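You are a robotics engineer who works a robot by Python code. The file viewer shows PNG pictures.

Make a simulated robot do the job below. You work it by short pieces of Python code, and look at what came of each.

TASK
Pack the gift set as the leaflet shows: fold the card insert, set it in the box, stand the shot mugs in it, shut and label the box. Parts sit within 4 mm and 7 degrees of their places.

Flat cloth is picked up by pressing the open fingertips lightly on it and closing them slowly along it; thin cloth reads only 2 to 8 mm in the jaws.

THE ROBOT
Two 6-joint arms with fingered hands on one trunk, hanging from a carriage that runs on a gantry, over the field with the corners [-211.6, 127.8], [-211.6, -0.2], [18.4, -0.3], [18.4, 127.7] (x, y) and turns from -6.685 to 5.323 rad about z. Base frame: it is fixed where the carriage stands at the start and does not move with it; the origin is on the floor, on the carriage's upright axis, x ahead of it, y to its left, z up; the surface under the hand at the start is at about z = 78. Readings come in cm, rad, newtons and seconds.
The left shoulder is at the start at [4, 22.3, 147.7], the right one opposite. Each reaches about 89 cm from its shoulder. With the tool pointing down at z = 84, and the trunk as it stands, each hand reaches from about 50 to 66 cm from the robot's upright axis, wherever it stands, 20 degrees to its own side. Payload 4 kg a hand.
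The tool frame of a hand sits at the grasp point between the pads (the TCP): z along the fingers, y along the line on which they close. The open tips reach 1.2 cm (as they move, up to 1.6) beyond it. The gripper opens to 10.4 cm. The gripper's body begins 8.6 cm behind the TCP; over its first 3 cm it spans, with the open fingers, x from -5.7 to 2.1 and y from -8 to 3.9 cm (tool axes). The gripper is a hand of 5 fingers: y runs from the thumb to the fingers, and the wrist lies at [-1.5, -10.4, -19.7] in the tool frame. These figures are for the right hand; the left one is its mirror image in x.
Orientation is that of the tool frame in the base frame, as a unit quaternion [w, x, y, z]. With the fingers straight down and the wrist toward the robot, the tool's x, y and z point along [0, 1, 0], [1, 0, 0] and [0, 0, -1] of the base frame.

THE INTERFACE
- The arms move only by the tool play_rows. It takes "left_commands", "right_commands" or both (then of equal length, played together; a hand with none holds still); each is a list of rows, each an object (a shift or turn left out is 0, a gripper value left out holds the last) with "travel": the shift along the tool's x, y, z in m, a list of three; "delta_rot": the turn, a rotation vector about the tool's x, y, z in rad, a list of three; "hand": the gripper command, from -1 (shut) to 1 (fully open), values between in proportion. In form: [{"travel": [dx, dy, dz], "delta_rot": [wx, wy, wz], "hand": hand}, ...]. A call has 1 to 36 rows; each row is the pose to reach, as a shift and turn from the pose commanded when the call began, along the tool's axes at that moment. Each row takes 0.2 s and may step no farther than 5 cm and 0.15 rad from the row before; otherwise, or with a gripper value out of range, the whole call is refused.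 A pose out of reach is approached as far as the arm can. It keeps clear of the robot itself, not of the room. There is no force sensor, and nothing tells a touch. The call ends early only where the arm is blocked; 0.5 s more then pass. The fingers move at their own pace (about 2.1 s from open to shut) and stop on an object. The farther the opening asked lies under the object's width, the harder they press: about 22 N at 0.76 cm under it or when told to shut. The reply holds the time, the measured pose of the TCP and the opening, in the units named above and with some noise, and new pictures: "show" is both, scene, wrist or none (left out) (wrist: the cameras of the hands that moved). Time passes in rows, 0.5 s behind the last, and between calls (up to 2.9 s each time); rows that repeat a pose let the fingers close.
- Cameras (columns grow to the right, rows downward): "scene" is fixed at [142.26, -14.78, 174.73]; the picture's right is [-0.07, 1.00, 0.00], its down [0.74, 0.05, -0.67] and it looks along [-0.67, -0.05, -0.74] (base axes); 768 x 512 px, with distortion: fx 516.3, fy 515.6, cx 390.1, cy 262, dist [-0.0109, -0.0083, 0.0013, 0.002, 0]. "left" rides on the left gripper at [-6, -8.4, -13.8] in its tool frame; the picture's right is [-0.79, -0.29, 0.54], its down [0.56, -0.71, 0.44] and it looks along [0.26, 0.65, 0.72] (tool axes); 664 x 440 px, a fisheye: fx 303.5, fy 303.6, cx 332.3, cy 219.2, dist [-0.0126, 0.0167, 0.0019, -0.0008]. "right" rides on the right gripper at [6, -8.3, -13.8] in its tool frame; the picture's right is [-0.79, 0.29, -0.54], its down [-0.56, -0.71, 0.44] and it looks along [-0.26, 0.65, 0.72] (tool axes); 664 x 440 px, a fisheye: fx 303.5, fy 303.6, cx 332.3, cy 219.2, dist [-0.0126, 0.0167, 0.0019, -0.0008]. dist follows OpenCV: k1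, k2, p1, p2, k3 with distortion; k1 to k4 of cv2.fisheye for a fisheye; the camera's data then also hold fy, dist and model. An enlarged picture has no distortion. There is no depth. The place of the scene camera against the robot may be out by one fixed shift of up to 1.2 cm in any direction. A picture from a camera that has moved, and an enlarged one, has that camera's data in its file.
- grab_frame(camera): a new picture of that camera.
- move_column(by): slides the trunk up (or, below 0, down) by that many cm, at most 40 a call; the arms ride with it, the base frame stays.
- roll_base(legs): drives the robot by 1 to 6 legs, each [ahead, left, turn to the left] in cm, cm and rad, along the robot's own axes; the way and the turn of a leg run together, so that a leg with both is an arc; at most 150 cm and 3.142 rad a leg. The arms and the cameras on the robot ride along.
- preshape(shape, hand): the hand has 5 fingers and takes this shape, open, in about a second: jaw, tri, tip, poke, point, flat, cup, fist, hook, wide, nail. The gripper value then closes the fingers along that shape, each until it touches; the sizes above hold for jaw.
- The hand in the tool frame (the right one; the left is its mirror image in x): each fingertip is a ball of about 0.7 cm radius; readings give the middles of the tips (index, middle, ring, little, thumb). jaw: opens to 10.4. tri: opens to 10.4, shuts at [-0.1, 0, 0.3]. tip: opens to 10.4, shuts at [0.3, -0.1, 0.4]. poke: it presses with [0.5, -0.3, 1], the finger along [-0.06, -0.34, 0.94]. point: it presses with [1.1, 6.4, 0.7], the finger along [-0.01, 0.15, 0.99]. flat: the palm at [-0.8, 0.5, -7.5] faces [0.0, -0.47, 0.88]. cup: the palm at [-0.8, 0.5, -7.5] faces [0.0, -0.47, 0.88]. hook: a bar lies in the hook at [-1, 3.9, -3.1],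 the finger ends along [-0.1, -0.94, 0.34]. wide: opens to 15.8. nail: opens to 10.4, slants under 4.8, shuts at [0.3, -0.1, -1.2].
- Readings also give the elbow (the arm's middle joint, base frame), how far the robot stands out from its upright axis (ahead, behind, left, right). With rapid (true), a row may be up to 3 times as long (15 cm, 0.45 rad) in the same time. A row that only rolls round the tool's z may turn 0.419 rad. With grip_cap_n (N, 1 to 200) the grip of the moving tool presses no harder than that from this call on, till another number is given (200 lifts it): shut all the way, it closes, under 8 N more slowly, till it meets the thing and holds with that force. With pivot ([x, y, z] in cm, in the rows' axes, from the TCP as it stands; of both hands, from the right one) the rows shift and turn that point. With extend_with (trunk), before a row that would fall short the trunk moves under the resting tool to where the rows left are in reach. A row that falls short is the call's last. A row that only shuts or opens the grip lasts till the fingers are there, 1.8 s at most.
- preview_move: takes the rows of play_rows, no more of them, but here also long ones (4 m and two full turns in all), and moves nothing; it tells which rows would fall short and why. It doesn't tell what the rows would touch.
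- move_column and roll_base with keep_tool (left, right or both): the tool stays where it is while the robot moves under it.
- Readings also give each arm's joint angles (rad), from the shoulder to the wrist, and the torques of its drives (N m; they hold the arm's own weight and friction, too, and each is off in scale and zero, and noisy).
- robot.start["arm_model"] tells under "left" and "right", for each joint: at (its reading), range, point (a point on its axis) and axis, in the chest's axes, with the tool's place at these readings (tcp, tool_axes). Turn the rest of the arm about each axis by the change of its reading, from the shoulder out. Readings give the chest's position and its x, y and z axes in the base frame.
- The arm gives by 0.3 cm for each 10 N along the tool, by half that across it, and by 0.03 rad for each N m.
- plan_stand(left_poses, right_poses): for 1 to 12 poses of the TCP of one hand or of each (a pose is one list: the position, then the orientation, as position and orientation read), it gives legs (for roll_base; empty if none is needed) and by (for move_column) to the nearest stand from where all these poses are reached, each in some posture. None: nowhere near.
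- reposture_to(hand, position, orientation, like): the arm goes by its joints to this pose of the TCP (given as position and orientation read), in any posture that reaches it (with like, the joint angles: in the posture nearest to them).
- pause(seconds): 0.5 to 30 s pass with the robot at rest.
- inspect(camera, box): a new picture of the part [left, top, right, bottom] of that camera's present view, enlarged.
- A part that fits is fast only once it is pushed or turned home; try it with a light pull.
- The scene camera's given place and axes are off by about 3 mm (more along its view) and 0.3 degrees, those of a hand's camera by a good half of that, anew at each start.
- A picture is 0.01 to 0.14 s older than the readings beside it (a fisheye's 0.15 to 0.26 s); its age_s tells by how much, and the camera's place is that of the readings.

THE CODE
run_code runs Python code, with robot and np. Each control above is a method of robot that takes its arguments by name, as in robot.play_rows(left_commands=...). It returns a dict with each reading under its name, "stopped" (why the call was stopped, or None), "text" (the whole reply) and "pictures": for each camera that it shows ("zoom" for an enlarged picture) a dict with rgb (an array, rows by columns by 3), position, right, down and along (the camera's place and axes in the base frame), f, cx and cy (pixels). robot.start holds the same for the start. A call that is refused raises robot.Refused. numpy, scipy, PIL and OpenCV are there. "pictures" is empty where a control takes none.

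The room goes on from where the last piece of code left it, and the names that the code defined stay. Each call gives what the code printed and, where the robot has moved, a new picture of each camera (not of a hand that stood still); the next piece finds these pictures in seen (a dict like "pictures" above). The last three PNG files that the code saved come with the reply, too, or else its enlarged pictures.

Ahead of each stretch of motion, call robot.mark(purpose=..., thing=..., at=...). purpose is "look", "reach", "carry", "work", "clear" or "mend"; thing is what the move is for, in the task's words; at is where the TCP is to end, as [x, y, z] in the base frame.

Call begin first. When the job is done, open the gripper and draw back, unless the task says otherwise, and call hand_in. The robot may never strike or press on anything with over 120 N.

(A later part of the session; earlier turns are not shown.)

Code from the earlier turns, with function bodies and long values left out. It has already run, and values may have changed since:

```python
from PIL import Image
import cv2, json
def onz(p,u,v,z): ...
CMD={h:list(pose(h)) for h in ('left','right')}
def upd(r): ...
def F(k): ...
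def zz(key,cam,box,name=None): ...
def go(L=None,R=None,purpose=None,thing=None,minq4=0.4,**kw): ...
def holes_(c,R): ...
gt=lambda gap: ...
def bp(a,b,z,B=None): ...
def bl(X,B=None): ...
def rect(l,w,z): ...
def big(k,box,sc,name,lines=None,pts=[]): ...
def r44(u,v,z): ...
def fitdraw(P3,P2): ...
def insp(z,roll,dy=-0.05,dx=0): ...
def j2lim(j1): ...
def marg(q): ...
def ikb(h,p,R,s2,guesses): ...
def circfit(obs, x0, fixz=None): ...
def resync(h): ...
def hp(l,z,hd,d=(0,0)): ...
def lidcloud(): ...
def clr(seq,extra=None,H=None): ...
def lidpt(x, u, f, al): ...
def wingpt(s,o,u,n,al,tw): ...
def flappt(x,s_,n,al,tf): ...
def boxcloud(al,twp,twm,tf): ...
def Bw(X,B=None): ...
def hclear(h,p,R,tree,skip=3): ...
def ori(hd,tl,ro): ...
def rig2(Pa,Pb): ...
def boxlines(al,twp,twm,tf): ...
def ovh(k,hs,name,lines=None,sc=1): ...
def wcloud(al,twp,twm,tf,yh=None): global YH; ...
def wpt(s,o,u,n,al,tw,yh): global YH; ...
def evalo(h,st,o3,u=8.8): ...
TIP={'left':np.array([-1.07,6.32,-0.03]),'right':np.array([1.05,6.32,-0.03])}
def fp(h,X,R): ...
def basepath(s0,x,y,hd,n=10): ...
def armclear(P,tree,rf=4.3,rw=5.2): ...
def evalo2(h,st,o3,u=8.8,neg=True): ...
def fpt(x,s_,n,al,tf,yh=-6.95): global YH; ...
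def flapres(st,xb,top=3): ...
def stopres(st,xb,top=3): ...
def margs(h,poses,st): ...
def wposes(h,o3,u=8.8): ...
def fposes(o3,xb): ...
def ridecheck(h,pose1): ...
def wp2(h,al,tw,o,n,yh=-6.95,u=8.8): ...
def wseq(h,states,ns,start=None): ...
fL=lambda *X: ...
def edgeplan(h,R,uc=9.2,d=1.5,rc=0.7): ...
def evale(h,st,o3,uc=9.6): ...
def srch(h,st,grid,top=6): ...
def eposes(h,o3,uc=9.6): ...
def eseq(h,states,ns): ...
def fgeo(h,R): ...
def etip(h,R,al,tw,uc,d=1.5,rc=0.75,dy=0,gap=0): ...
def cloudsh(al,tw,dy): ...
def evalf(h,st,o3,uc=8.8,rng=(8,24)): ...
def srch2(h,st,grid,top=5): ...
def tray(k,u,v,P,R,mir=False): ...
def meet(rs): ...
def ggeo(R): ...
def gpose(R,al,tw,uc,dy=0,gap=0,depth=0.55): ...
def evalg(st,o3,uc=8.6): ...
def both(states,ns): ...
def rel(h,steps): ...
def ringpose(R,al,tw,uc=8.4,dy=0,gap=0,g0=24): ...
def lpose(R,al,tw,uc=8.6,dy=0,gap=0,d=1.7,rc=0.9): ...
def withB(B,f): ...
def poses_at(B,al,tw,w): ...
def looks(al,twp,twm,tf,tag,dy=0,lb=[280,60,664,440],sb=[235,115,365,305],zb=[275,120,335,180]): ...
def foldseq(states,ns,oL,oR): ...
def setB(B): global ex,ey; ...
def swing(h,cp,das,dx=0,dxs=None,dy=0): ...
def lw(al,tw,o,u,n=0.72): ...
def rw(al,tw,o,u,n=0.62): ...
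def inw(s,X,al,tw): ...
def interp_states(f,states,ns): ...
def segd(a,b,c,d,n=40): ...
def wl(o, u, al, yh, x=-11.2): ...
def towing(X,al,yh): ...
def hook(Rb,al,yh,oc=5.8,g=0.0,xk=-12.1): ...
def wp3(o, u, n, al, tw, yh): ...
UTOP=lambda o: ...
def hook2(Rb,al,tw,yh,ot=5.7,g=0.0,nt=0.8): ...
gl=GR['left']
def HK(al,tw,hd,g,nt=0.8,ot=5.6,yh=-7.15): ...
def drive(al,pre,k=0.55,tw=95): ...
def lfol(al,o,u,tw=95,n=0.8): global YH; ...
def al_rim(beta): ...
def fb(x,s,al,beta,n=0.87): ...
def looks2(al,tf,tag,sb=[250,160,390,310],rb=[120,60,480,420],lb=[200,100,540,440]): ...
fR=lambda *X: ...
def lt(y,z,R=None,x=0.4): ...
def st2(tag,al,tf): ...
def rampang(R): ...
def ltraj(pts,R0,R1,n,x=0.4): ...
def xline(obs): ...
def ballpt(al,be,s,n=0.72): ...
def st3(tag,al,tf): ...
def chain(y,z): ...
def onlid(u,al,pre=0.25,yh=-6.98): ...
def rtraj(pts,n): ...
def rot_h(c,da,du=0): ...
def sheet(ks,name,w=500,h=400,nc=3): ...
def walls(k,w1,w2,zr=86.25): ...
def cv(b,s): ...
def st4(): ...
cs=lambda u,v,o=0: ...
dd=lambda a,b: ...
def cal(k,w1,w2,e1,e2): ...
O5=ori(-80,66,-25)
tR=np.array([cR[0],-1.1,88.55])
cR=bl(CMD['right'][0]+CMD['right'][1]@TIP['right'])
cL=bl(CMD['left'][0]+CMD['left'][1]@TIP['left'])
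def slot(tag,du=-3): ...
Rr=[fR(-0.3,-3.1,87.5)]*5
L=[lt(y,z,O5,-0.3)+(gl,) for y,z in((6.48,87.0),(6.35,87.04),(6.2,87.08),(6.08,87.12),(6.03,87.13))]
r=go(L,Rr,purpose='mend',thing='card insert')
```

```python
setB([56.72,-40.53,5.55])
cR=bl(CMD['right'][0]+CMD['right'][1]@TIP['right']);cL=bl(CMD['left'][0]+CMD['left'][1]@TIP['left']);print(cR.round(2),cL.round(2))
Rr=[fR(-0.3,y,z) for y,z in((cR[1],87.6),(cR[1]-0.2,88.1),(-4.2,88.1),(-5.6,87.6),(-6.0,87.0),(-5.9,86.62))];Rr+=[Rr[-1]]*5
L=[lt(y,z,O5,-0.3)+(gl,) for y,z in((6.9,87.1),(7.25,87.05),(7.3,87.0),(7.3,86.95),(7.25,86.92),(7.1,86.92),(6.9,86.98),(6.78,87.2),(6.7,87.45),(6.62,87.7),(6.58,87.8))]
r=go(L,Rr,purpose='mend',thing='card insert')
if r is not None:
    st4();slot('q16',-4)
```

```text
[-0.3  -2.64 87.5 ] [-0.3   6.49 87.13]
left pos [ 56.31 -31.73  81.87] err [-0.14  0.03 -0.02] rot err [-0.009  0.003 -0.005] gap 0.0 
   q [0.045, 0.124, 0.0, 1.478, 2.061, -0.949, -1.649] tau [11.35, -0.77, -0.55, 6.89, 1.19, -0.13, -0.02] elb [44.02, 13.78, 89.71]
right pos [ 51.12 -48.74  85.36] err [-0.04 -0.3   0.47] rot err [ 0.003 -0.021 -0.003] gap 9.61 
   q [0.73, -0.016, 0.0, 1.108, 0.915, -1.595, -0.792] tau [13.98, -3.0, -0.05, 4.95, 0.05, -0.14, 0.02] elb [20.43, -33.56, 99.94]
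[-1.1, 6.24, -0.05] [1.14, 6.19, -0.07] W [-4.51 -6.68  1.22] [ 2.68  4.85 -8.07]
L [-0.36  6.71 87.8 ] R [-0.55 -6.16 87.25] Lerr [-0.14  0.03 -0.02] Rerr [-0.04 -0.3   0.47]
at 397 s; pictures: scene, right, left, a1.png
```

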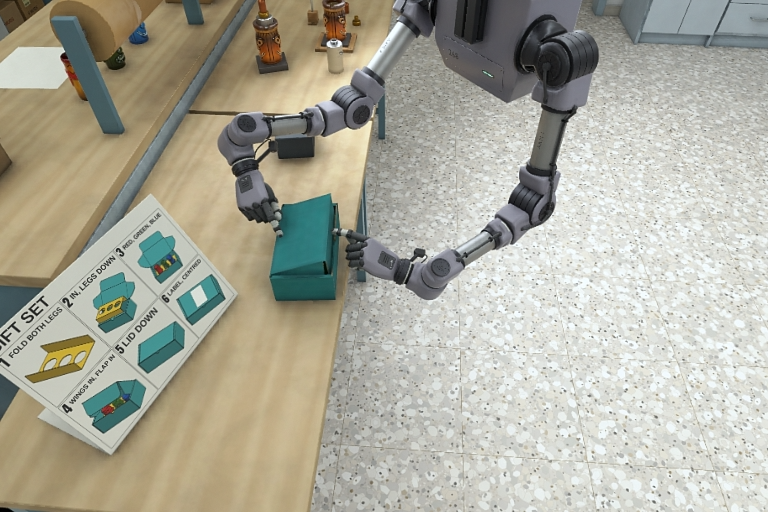

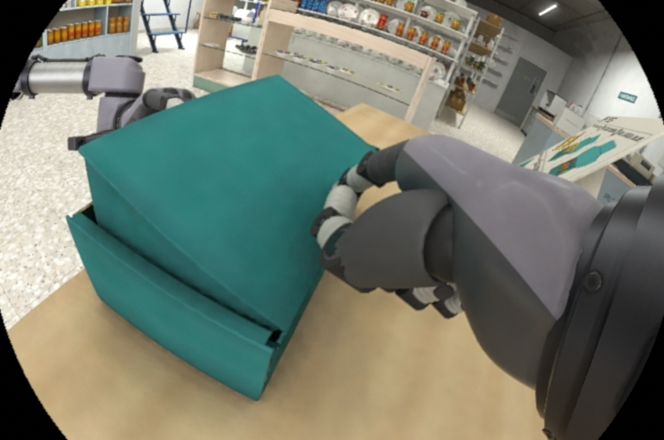

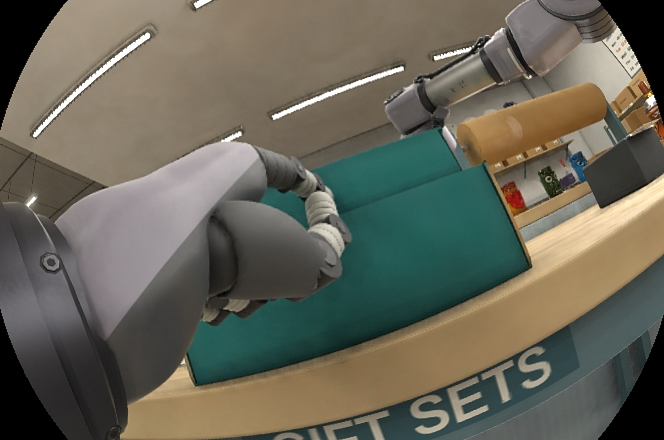

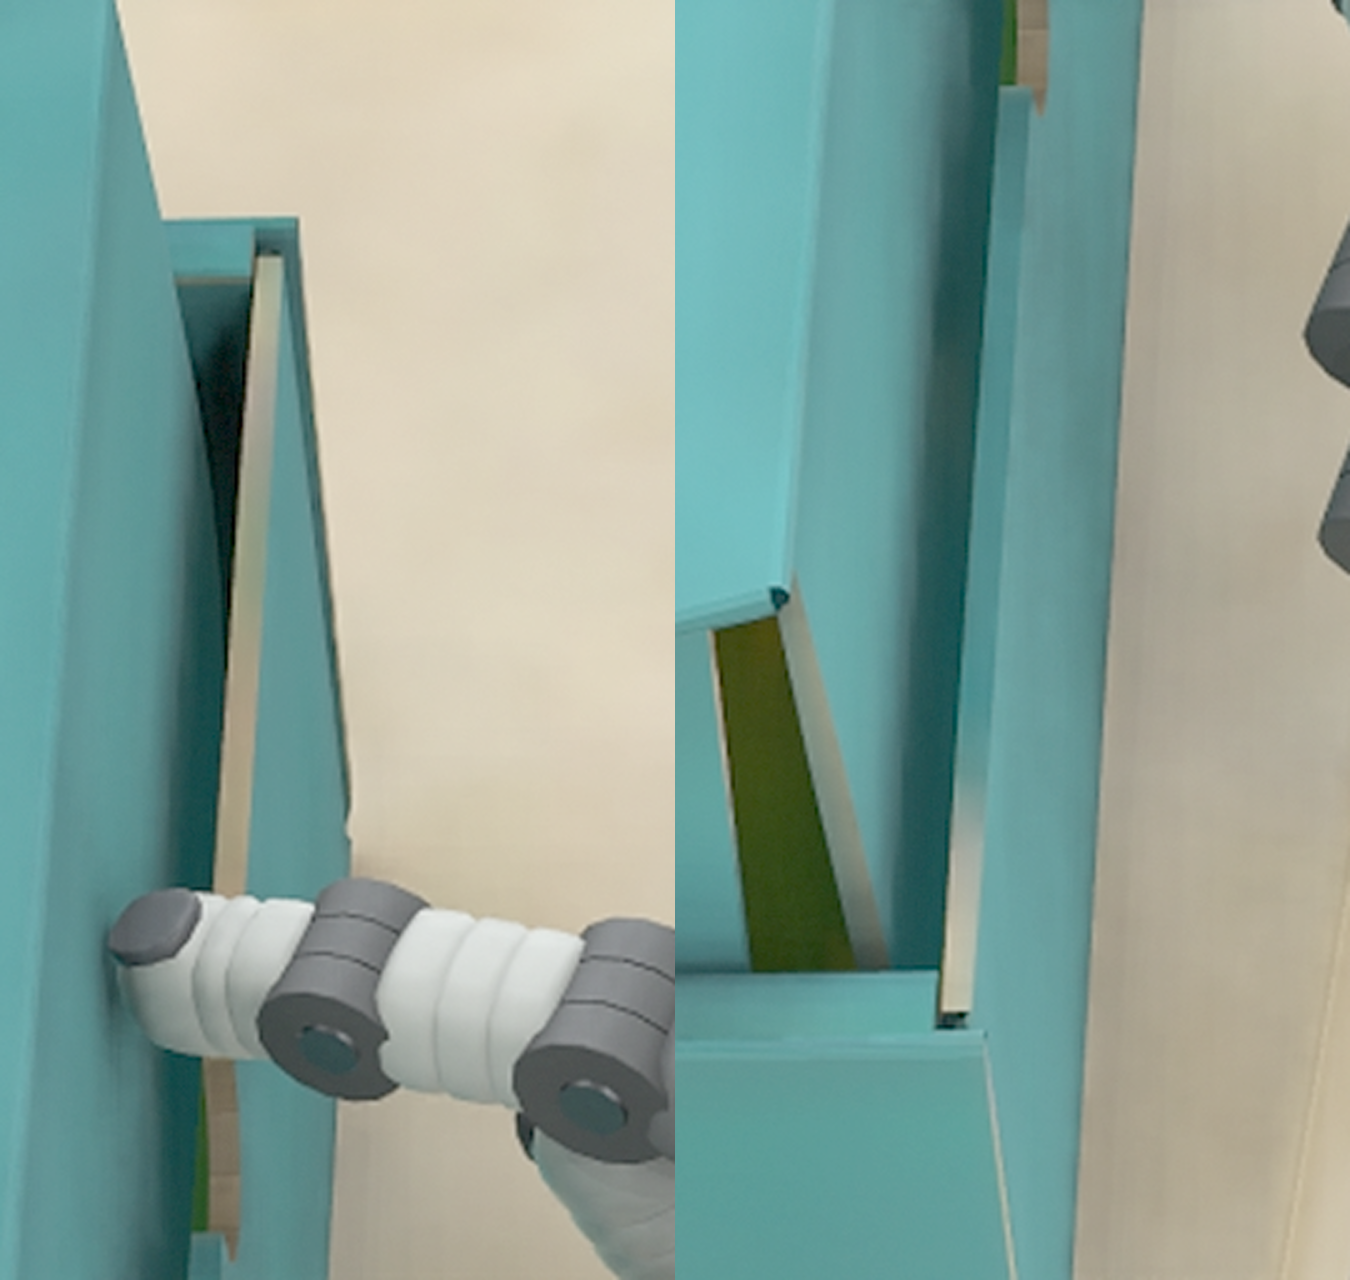

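```python
Rr=[fR(-0.3,y,z) for y,z in((-5.7,86.7),(-5.2,86.9),(-4.6,87.1),(-4.0,87.33),(-3.7,87.45))]
L=[lt(y,87.8,O5,-0.3)+(gl,) for y in(6.5,6.4,6.32,6.28,6.28)]
r=go(L,Rr,purpose='mend',thing='card insert')
if r is not None:
    st4();slot('q17',-4)
```

```text
left pos [ 56.4  -31.93  81.95] err [-0.08  0.13  0.06] rot err [-0.009  0.002 -0.004] gap 9.62 
   q [0.052, 0.12, 0.0, 1.47, 2.058, -0.953, -1.651] tau [11.37, -0.19, -0.4, 6.7, 1.03, 0.32, -0.04] elb [44.13, 13.4, 89.62]
right pos [ 51.12 -46.67  85.99] err [ 0.18 -0.42  0.27] rot err [-0.001 -0.01  -0.013] gap 0.0 
   q [0.66, -0.049, 0.0, 1.251, 0.878, -1.632, -0.721] tau [15.21, -2.51, 0.02, 5.4, 0.23, -1.15, -0.09] elb [20.15, -31.08, 98.11]
[-1.22, 6.31, -0.06] [1.21, 6.6, -0.25] W [-2.78 -6.73  0.66] [-1.59  6.65 -4.5 ]
L [-0.4   6.53 87.97] R [ 0.04 -4.13 88.09] Lerr [-0.08  0.13  0.06] Rerr [ 0.18 -0.42  0.27]
at 398 s; pictures: scene, right, left, a1.png
```

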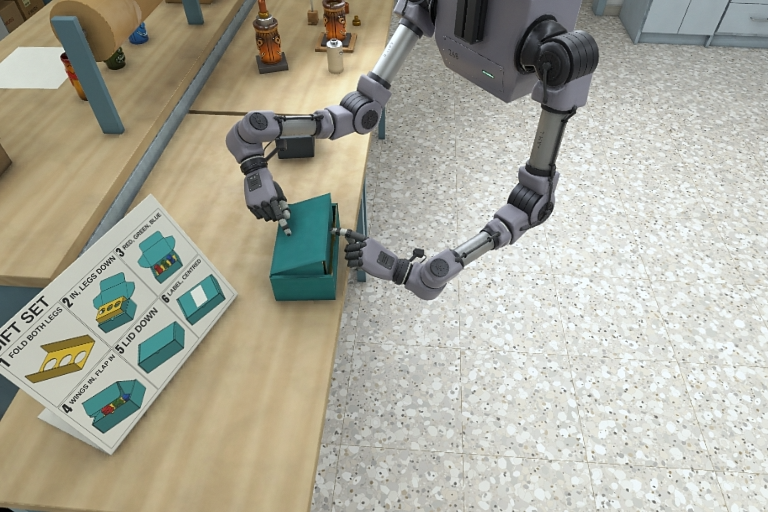

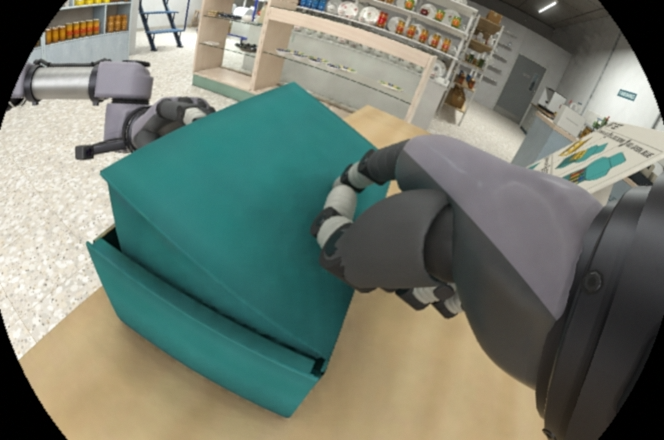

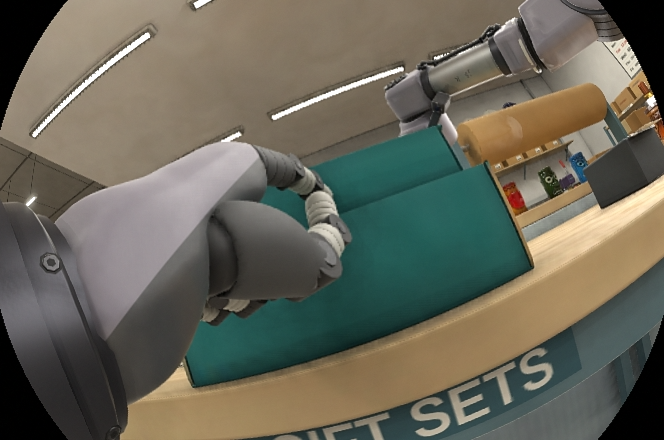

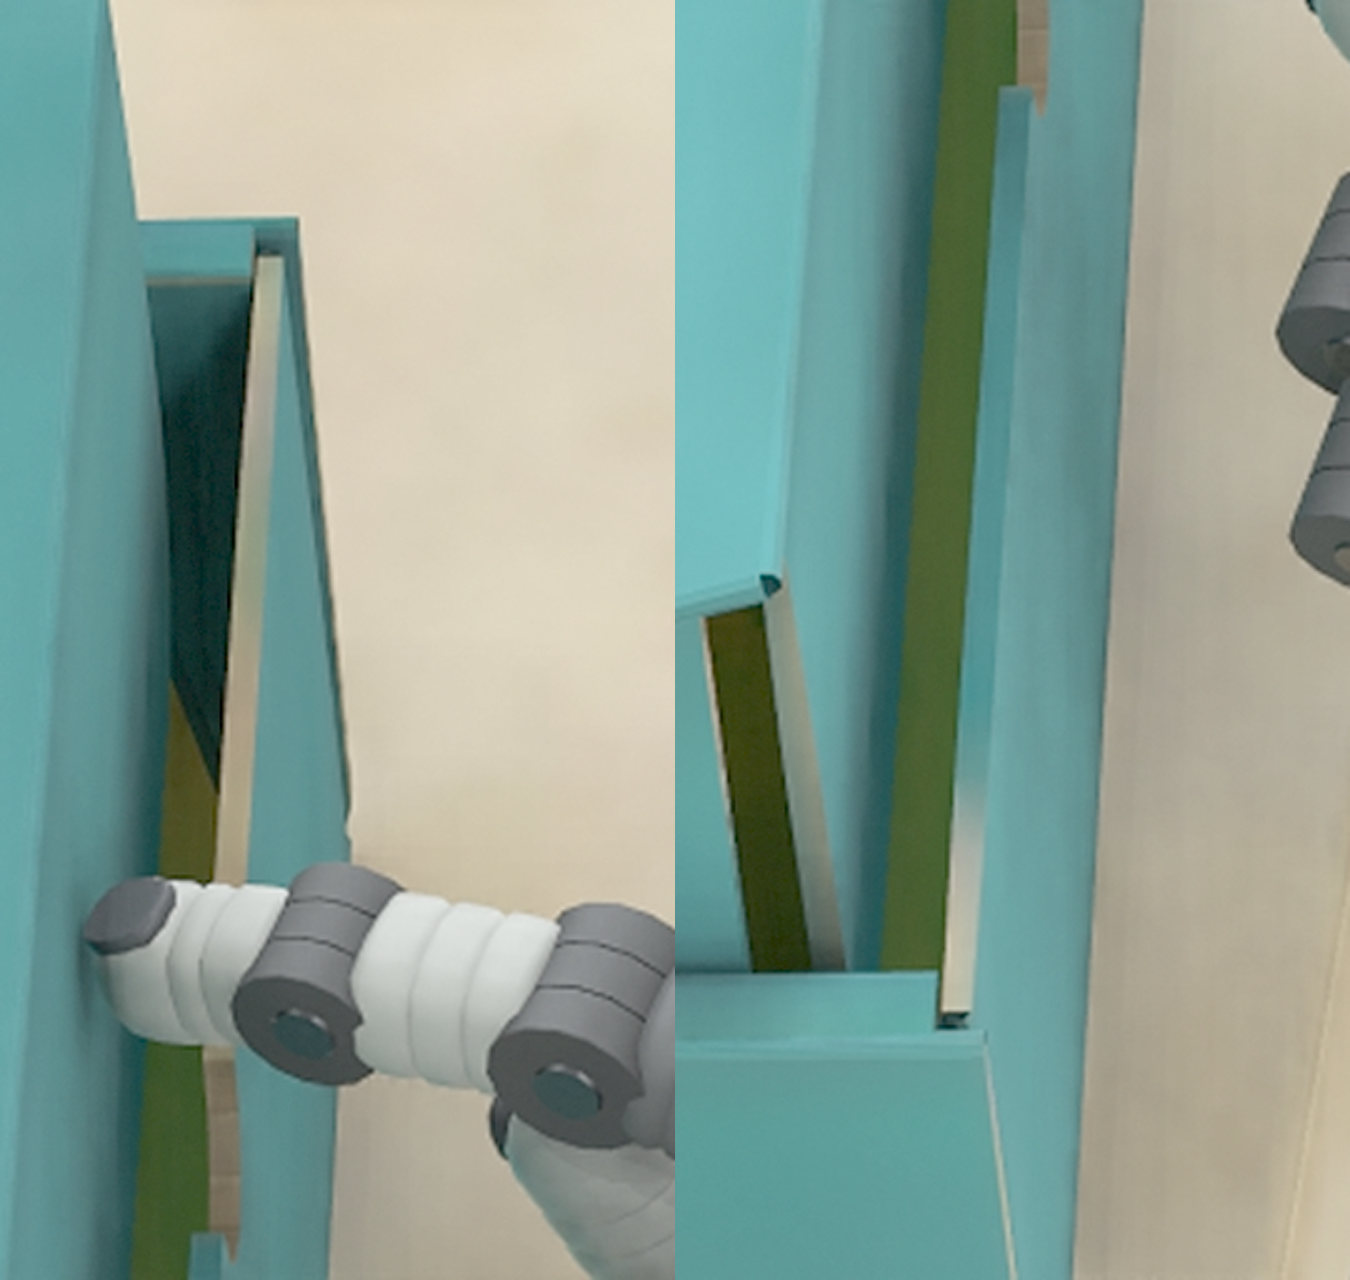

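```python
def gapm(tag,w1,w2,c):
    a,d,n=walls(tag+'d',cs(*w1),cs(*w2));X=onz(F(tag+'d'),*cs(*c),82.45);print('corner x',((X-a)@d).round(2),'gap',-((X-a)@n).round(2),'yaw',np.degrees(np.arctan2(d[1],d[0])).round(2))
gapm('q17',(258,257),(190,1236),(168,674))
Rr=[fR(-0.3,y,z) for y,z in((-3.55,87.42),(-3.35,87.38),(-3.15,87.3),(-3.0,87.2),(-2.95,87.1),(-2.95,87.08))]
L=[lt(y,z,O5,-0.3)+(gl,) for y,z in((6.28,87.7),(6.28,87.45),(6.28,87.2),(6.28,86.95),(6.28,86.8),(6.28,86.78))]
r=go(L,Rr,purpose='mend',thing='card insert')
if r is not None:
    st4();slot('q18',-4)
```

```text
corner x 1.77 gap 1.07 yaw 5.37
left pos [ 56.49 -32.05  80.94] err [0.01 0.01 0.07] rot err [-0.01  -0.001 -0.007] gap 9.62 
   q [0.065, 0.12, 0.0, 1.421, 2.08, -0.974, -1.693] tau [12.03, -0.25, -0.42, 6.68, 1.06, 0.47, 0.01] elb [44.36, 13.29, 89.57]
right pos [ 51.17 -46.04  85.98] err [ 0.3  -0.54  0.63] rot err [ 0.002 -0.02  -0.016] gap 0.0 
   q [0.635, -0.056, 0.0, 1.288, 0.876, -1.63, -0.71] tau [10.5, -2.86, 0.0, 3.85, 0.23, -1.8, -0.21] elb [20.05, -30.59, 97.6]
[-1.19, 6.39, 0.0] [1.12, 6.36, 0.02] W [-2.07 -7.58  0.7 ] [-2.35 10.   -9.88]
L [-0.33  6.31 87.  ] R [-0.03 -3.53 87.81] Lerr [0.01 0.01 0.07] Rerr [ 0.3  -0.54  0.63]
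at 400 s; pictures: scene, right, left, a1.png
```

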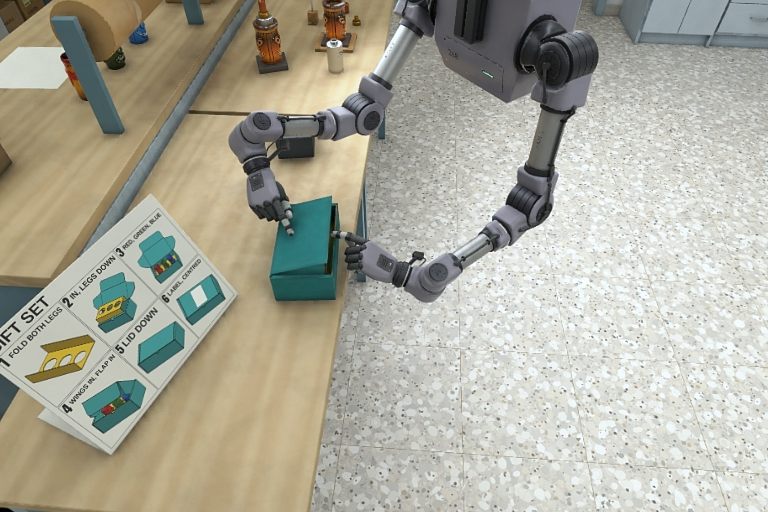

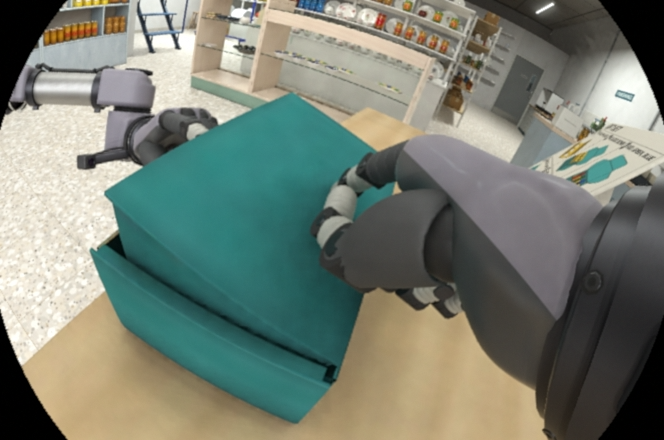

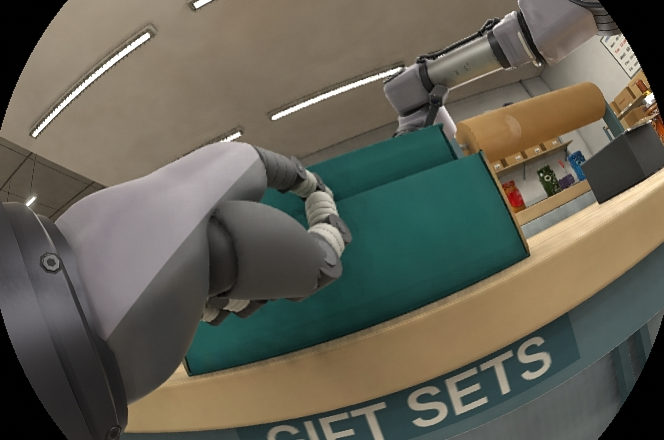

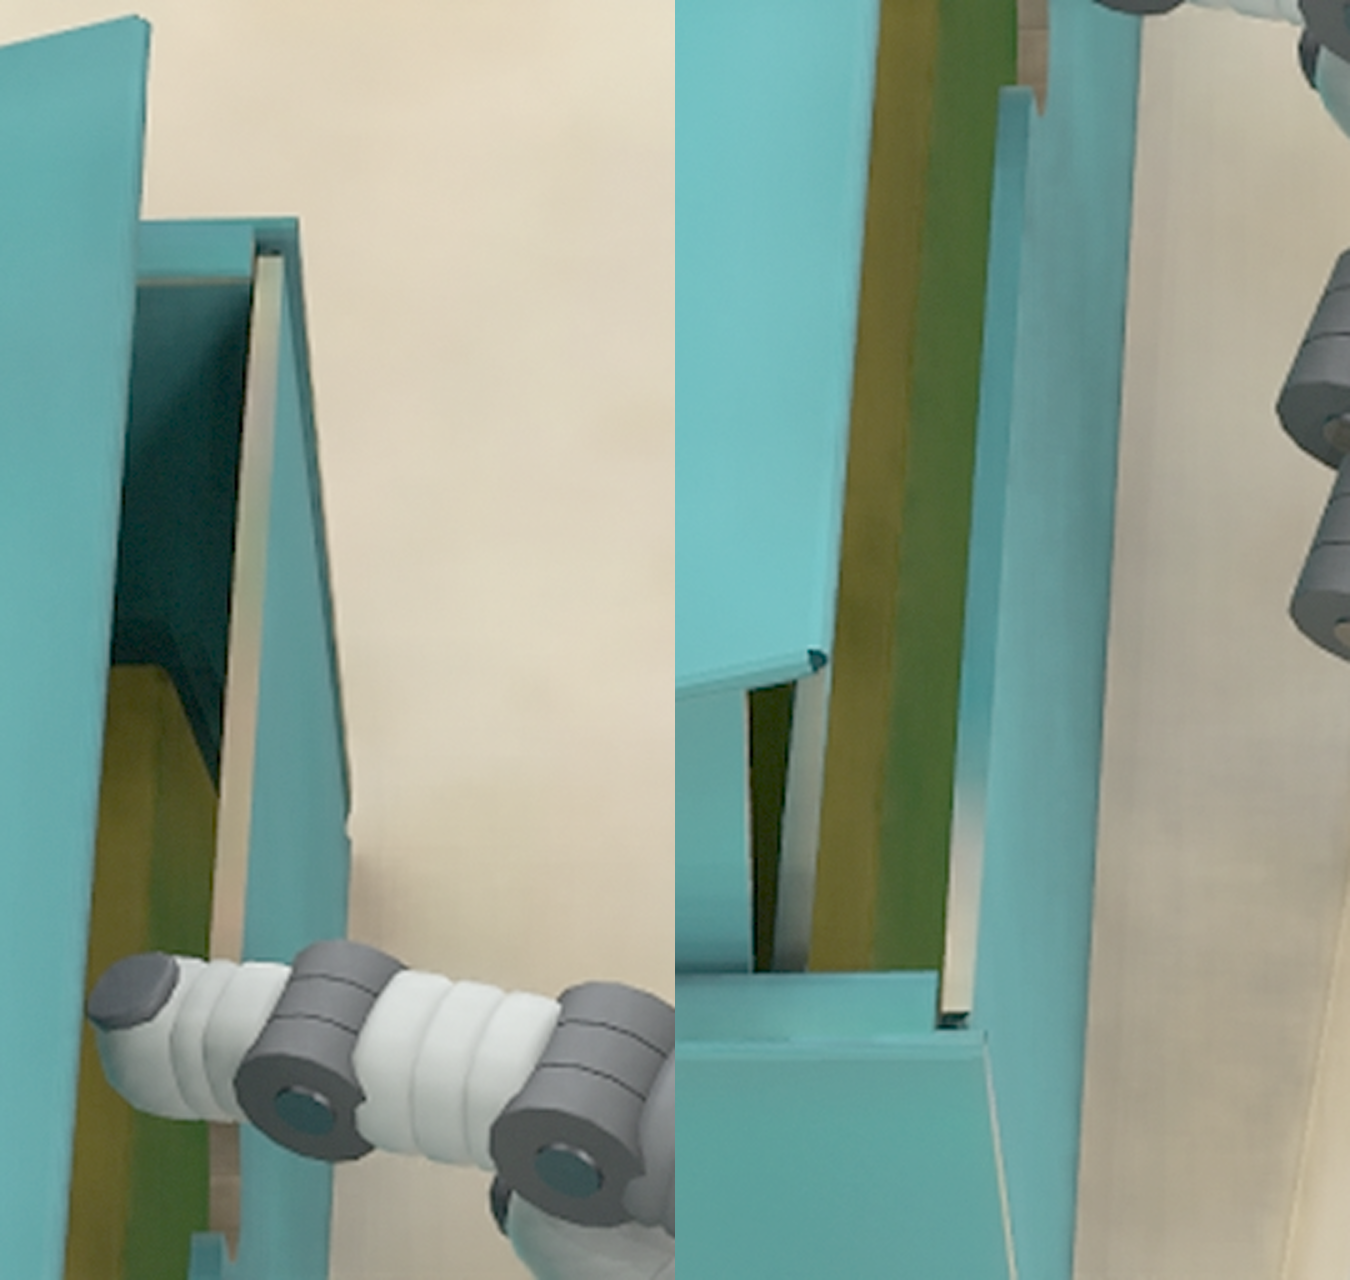

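```python
gapm('q18',(258,257),(190,1236),(162,665))
Rr=[fR(-0.3,y,z) for y,z in((-2.95,86.85),(-2.95,86.65),(-2.95,86.65),(-2.95,86.65),(-2.95,86.65))]
L=[lt(y,86.78,O5,-0.3)+(gl,) for y in(6.28,6.28,6.38,6.48,6.58)]
r=go(L,Rr,purpose='mend',thing='card insert')
if r is not None:
    st4();slot('q19',-4)
```

```text
corner x 1.65 gap 1.14 yaw 5.37
left pos [ 56.51 -31.87  80.88] err [ 0.06 -0.11  0.01] rot err [-0.004  0.001 -0.007] gap 0.0 
   q [0.058, 0.122, 0.0, 1.431, 2.073, -0.965, -1.682] tau [10.36, 0.81, -0.45, 6.98, 1.08, 0.08, -0.01] elb [44.22, 13.64, 89.58]
right pos [ 51.14 -46.19  85.9 ] err [ 0.27 -0.69  0.98] rot err [ 0.003 -0.033 -0.008] gap 0.0 
   q [0.637, -0.051, 0.0, 1.278, 0.895, -1.621, -0.726] tau [9.34, -1.87, 0.03, 2.15, -0.98, -1.41, -0.18] elb [19.92, -30.51, 97.48]
[-1.08, 6.22, 0.0] [1.22, 6.43, -0.04] W [-2.59 -2.57  1.67] [ -0.18   7.01 -15.1 ]
L [-0.19  6.49 86.76] R [-0.07 -3.55 87.92] Lerr [ 0.06 -0.11  0.01] Rerr [ 0.27 -0.69  0.98]
at 401 s; pictures: scene, left, a1.png
```

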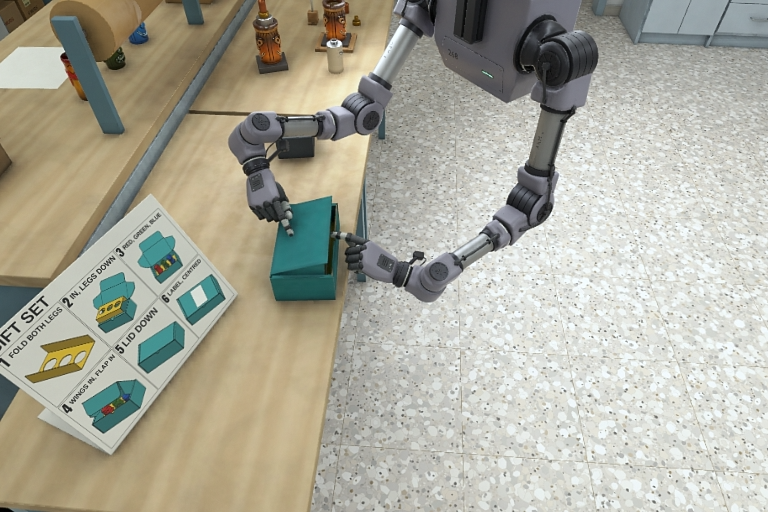

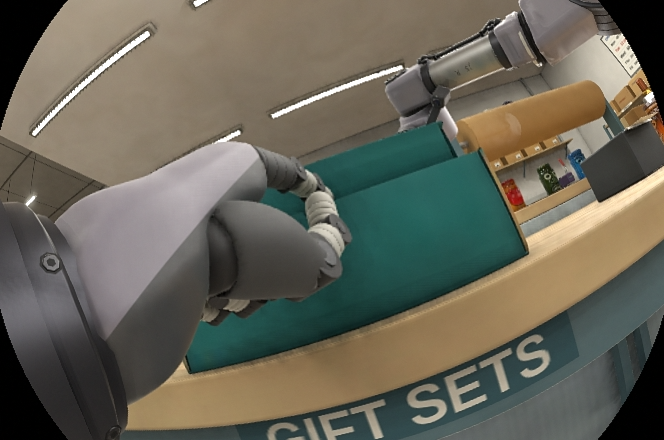

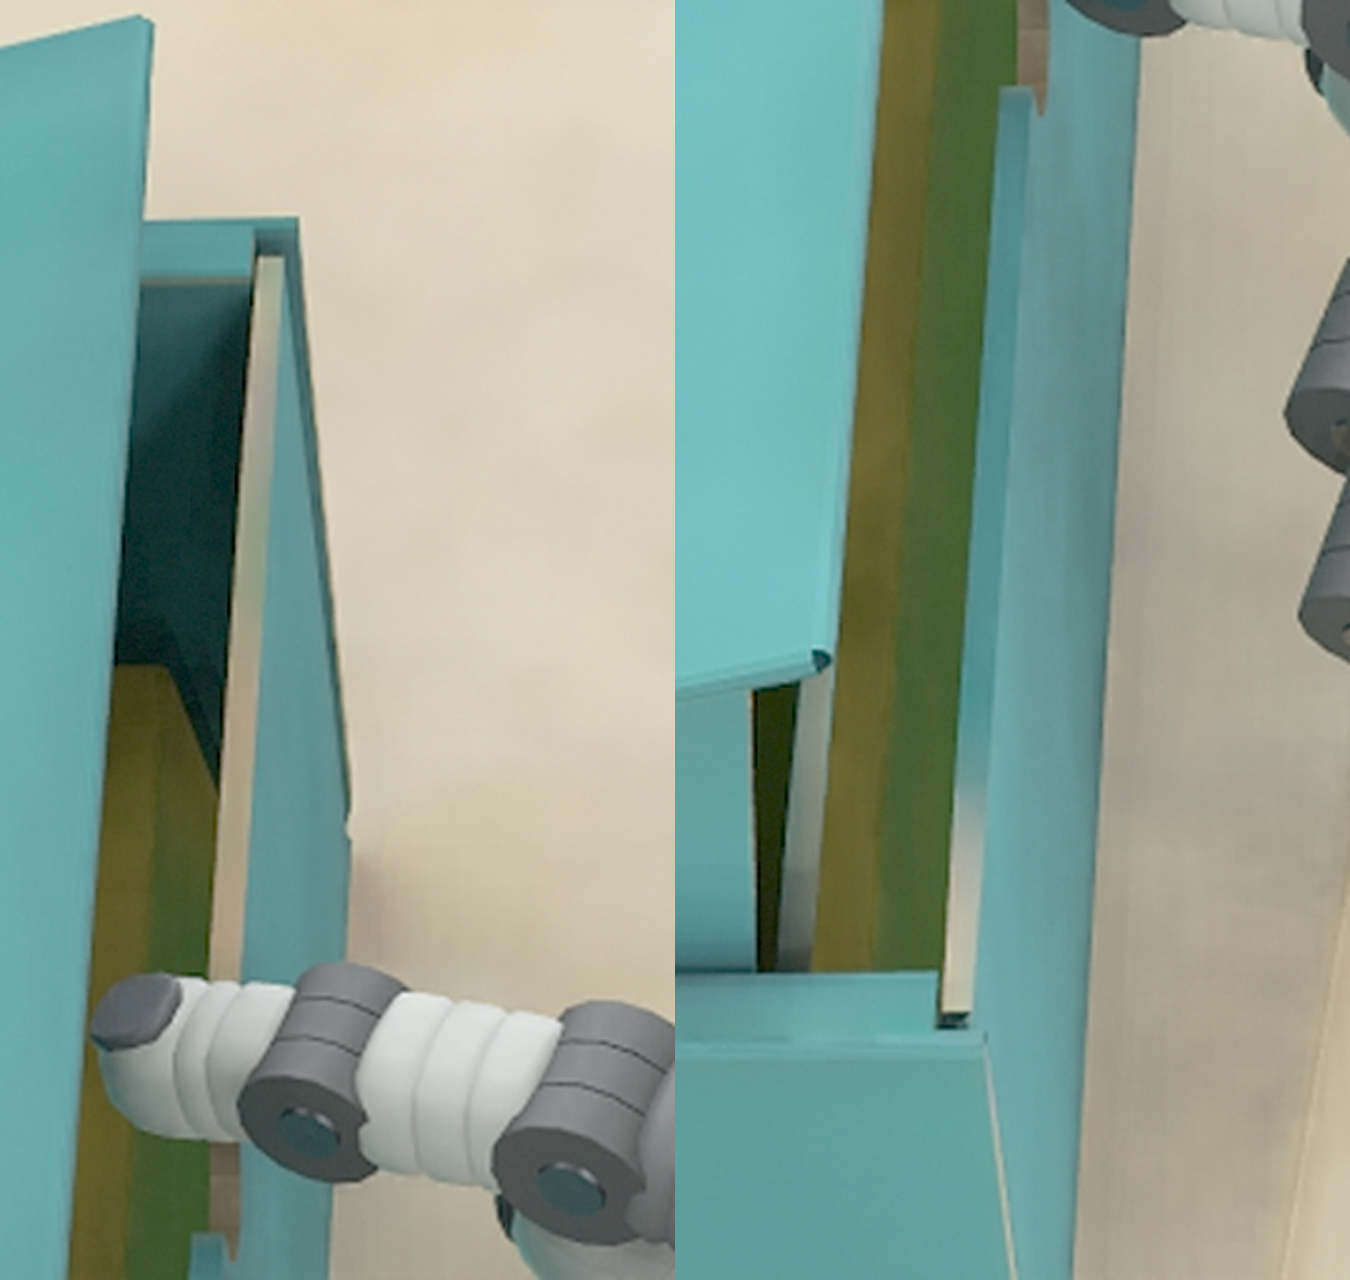

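```python
L=[lt(y,86.78,O5,-0.3)+(gl,) for y in(6.68,6.78,6.88)]
r=go(L,None,purpose='mend',thing='card insert')
if r is not None:
    st4();slot('q20',-4)
```

```text
left pos [ 56.46 -31.52  80.84] err [ 0.04 -0.06 -0.03] rot err [ 0.001  0.    -0.005] gap 0.0 
   q [0.047, 0.127, 0.0, 1.443, 2.073, -0.962, -1.677] tau [9.55, 1.57, -0.29, 6.95, 1.37, -0.36, -0.06] elb [44.21, 13.84, 89.52]
[-1.08, 6.22, 0.0] [1.08, 6.32, 0.05] W [-3.15  1.25  2.58] [ -1.54   5.82 -15.37]
L [-0.21  6.81 86.71] R [-0.07 -3.45 87.69] Lerr [ 0.04 -0.06 -0.03] Rerr [ 0.32 -0.49  0.9 ]
at 403 s; pictures: scene, left, a1.png
```

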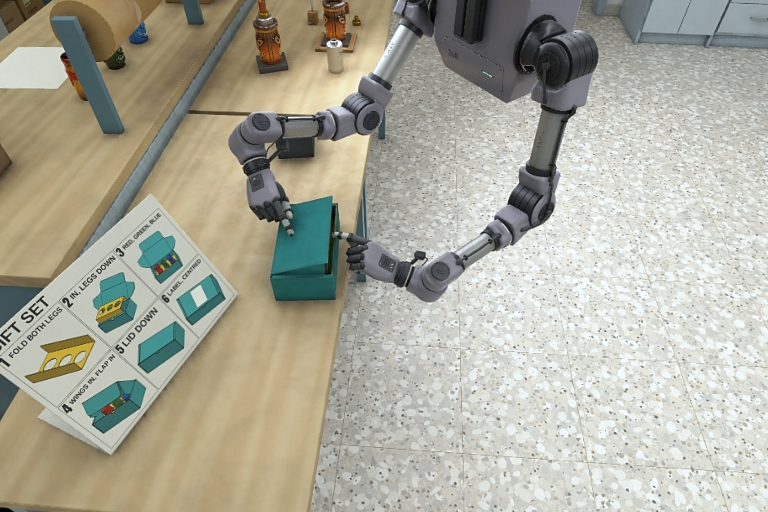

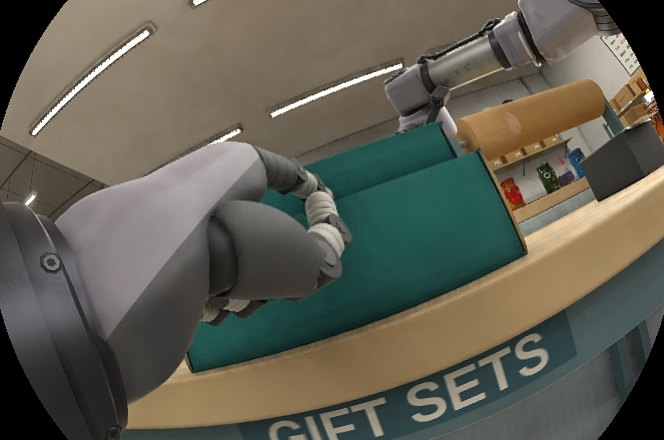

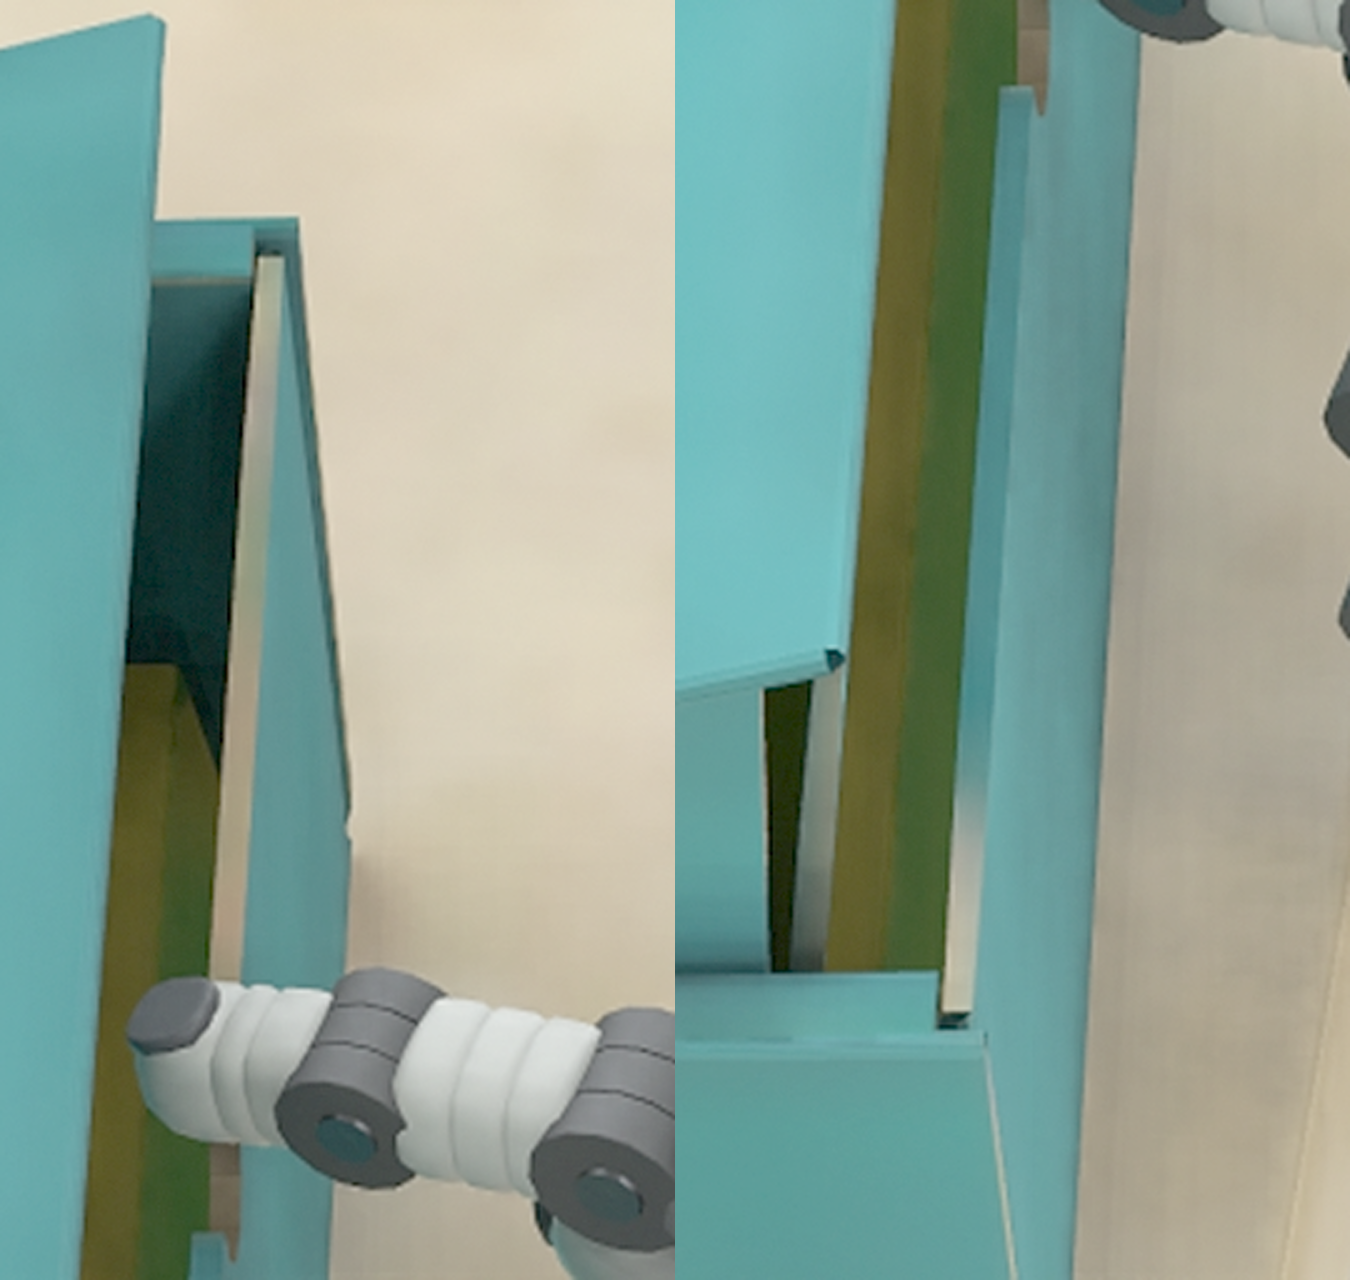

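```python
gapm('q20',(258,257),(190,1236),(176,663))
upd(robot.pause(seconds=8));st4();slot('q21',-4)
```

```text
corner x 1.62 gap 1.0 yaw 5.37
[-1.08, 6.22, 0.0] [1.08, 6.19, 0.0] W [-3.43  0.3   2.27] [ -2.15   5.28 -15.75]
L [-0.17  6.82 86.72] R [-0.1  -3.41 87.82] Lerr [ 0.08 -0.05 -0.02] Rerr [ 0.43 -0.42  0.99]
at 411 s; pictures: scene, right, a1.png
```

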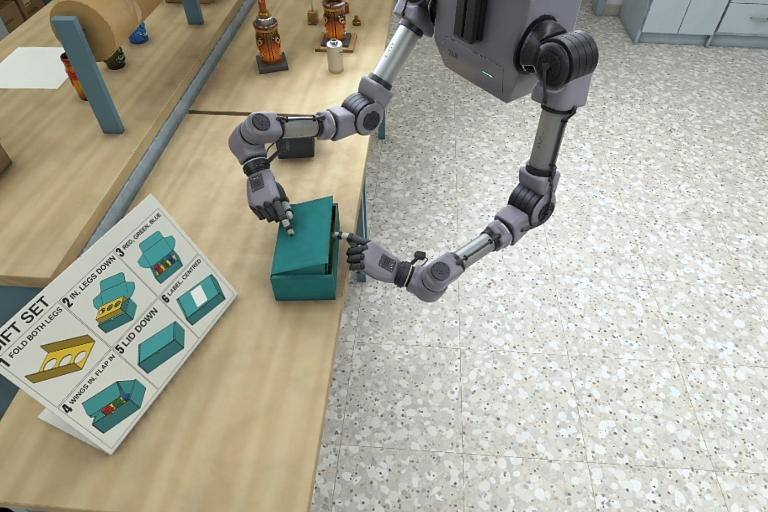

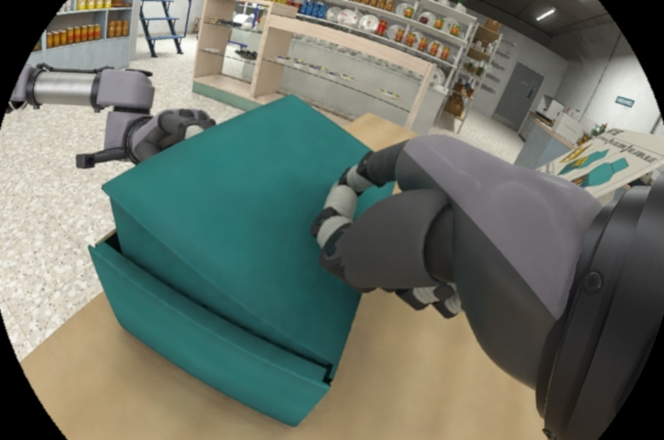

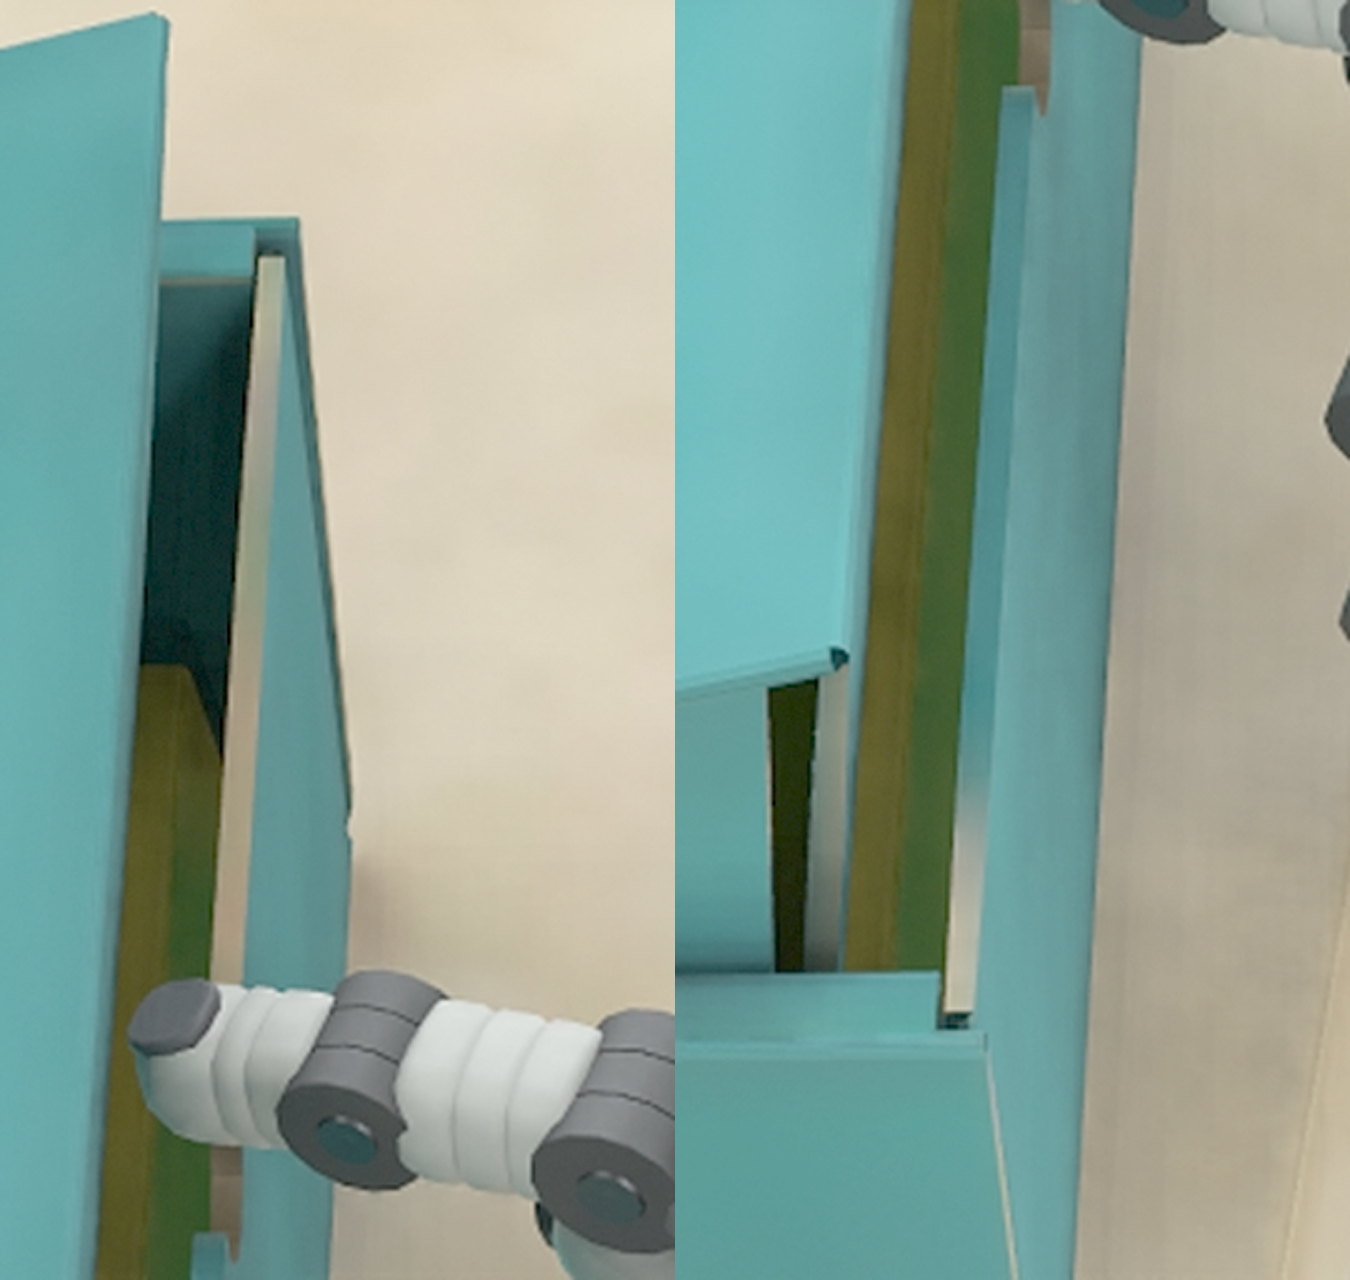

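```python
gapm('q21',(259,257),(191,1236),(187,663))
upd(robot.pause(seconds=15));st4();slot('q22',-4)
```

```text
corner x 1.62 gap 0.91 yaw 5.37
[-1.08, 6.22, 0.0] [1.14, 6.3, -0.01] W [-3.7   0.03  2.08] [ -1.45   5.3  -15.35]
L [-0.19  6.82 86.72] R [-0.05 -3.33 87.82] Lerr [ 0.05 -0.05 -0.02] Rerr [ 0.38 -0.41  0.95]
at 426 s; pictures: scene, a1.png
```

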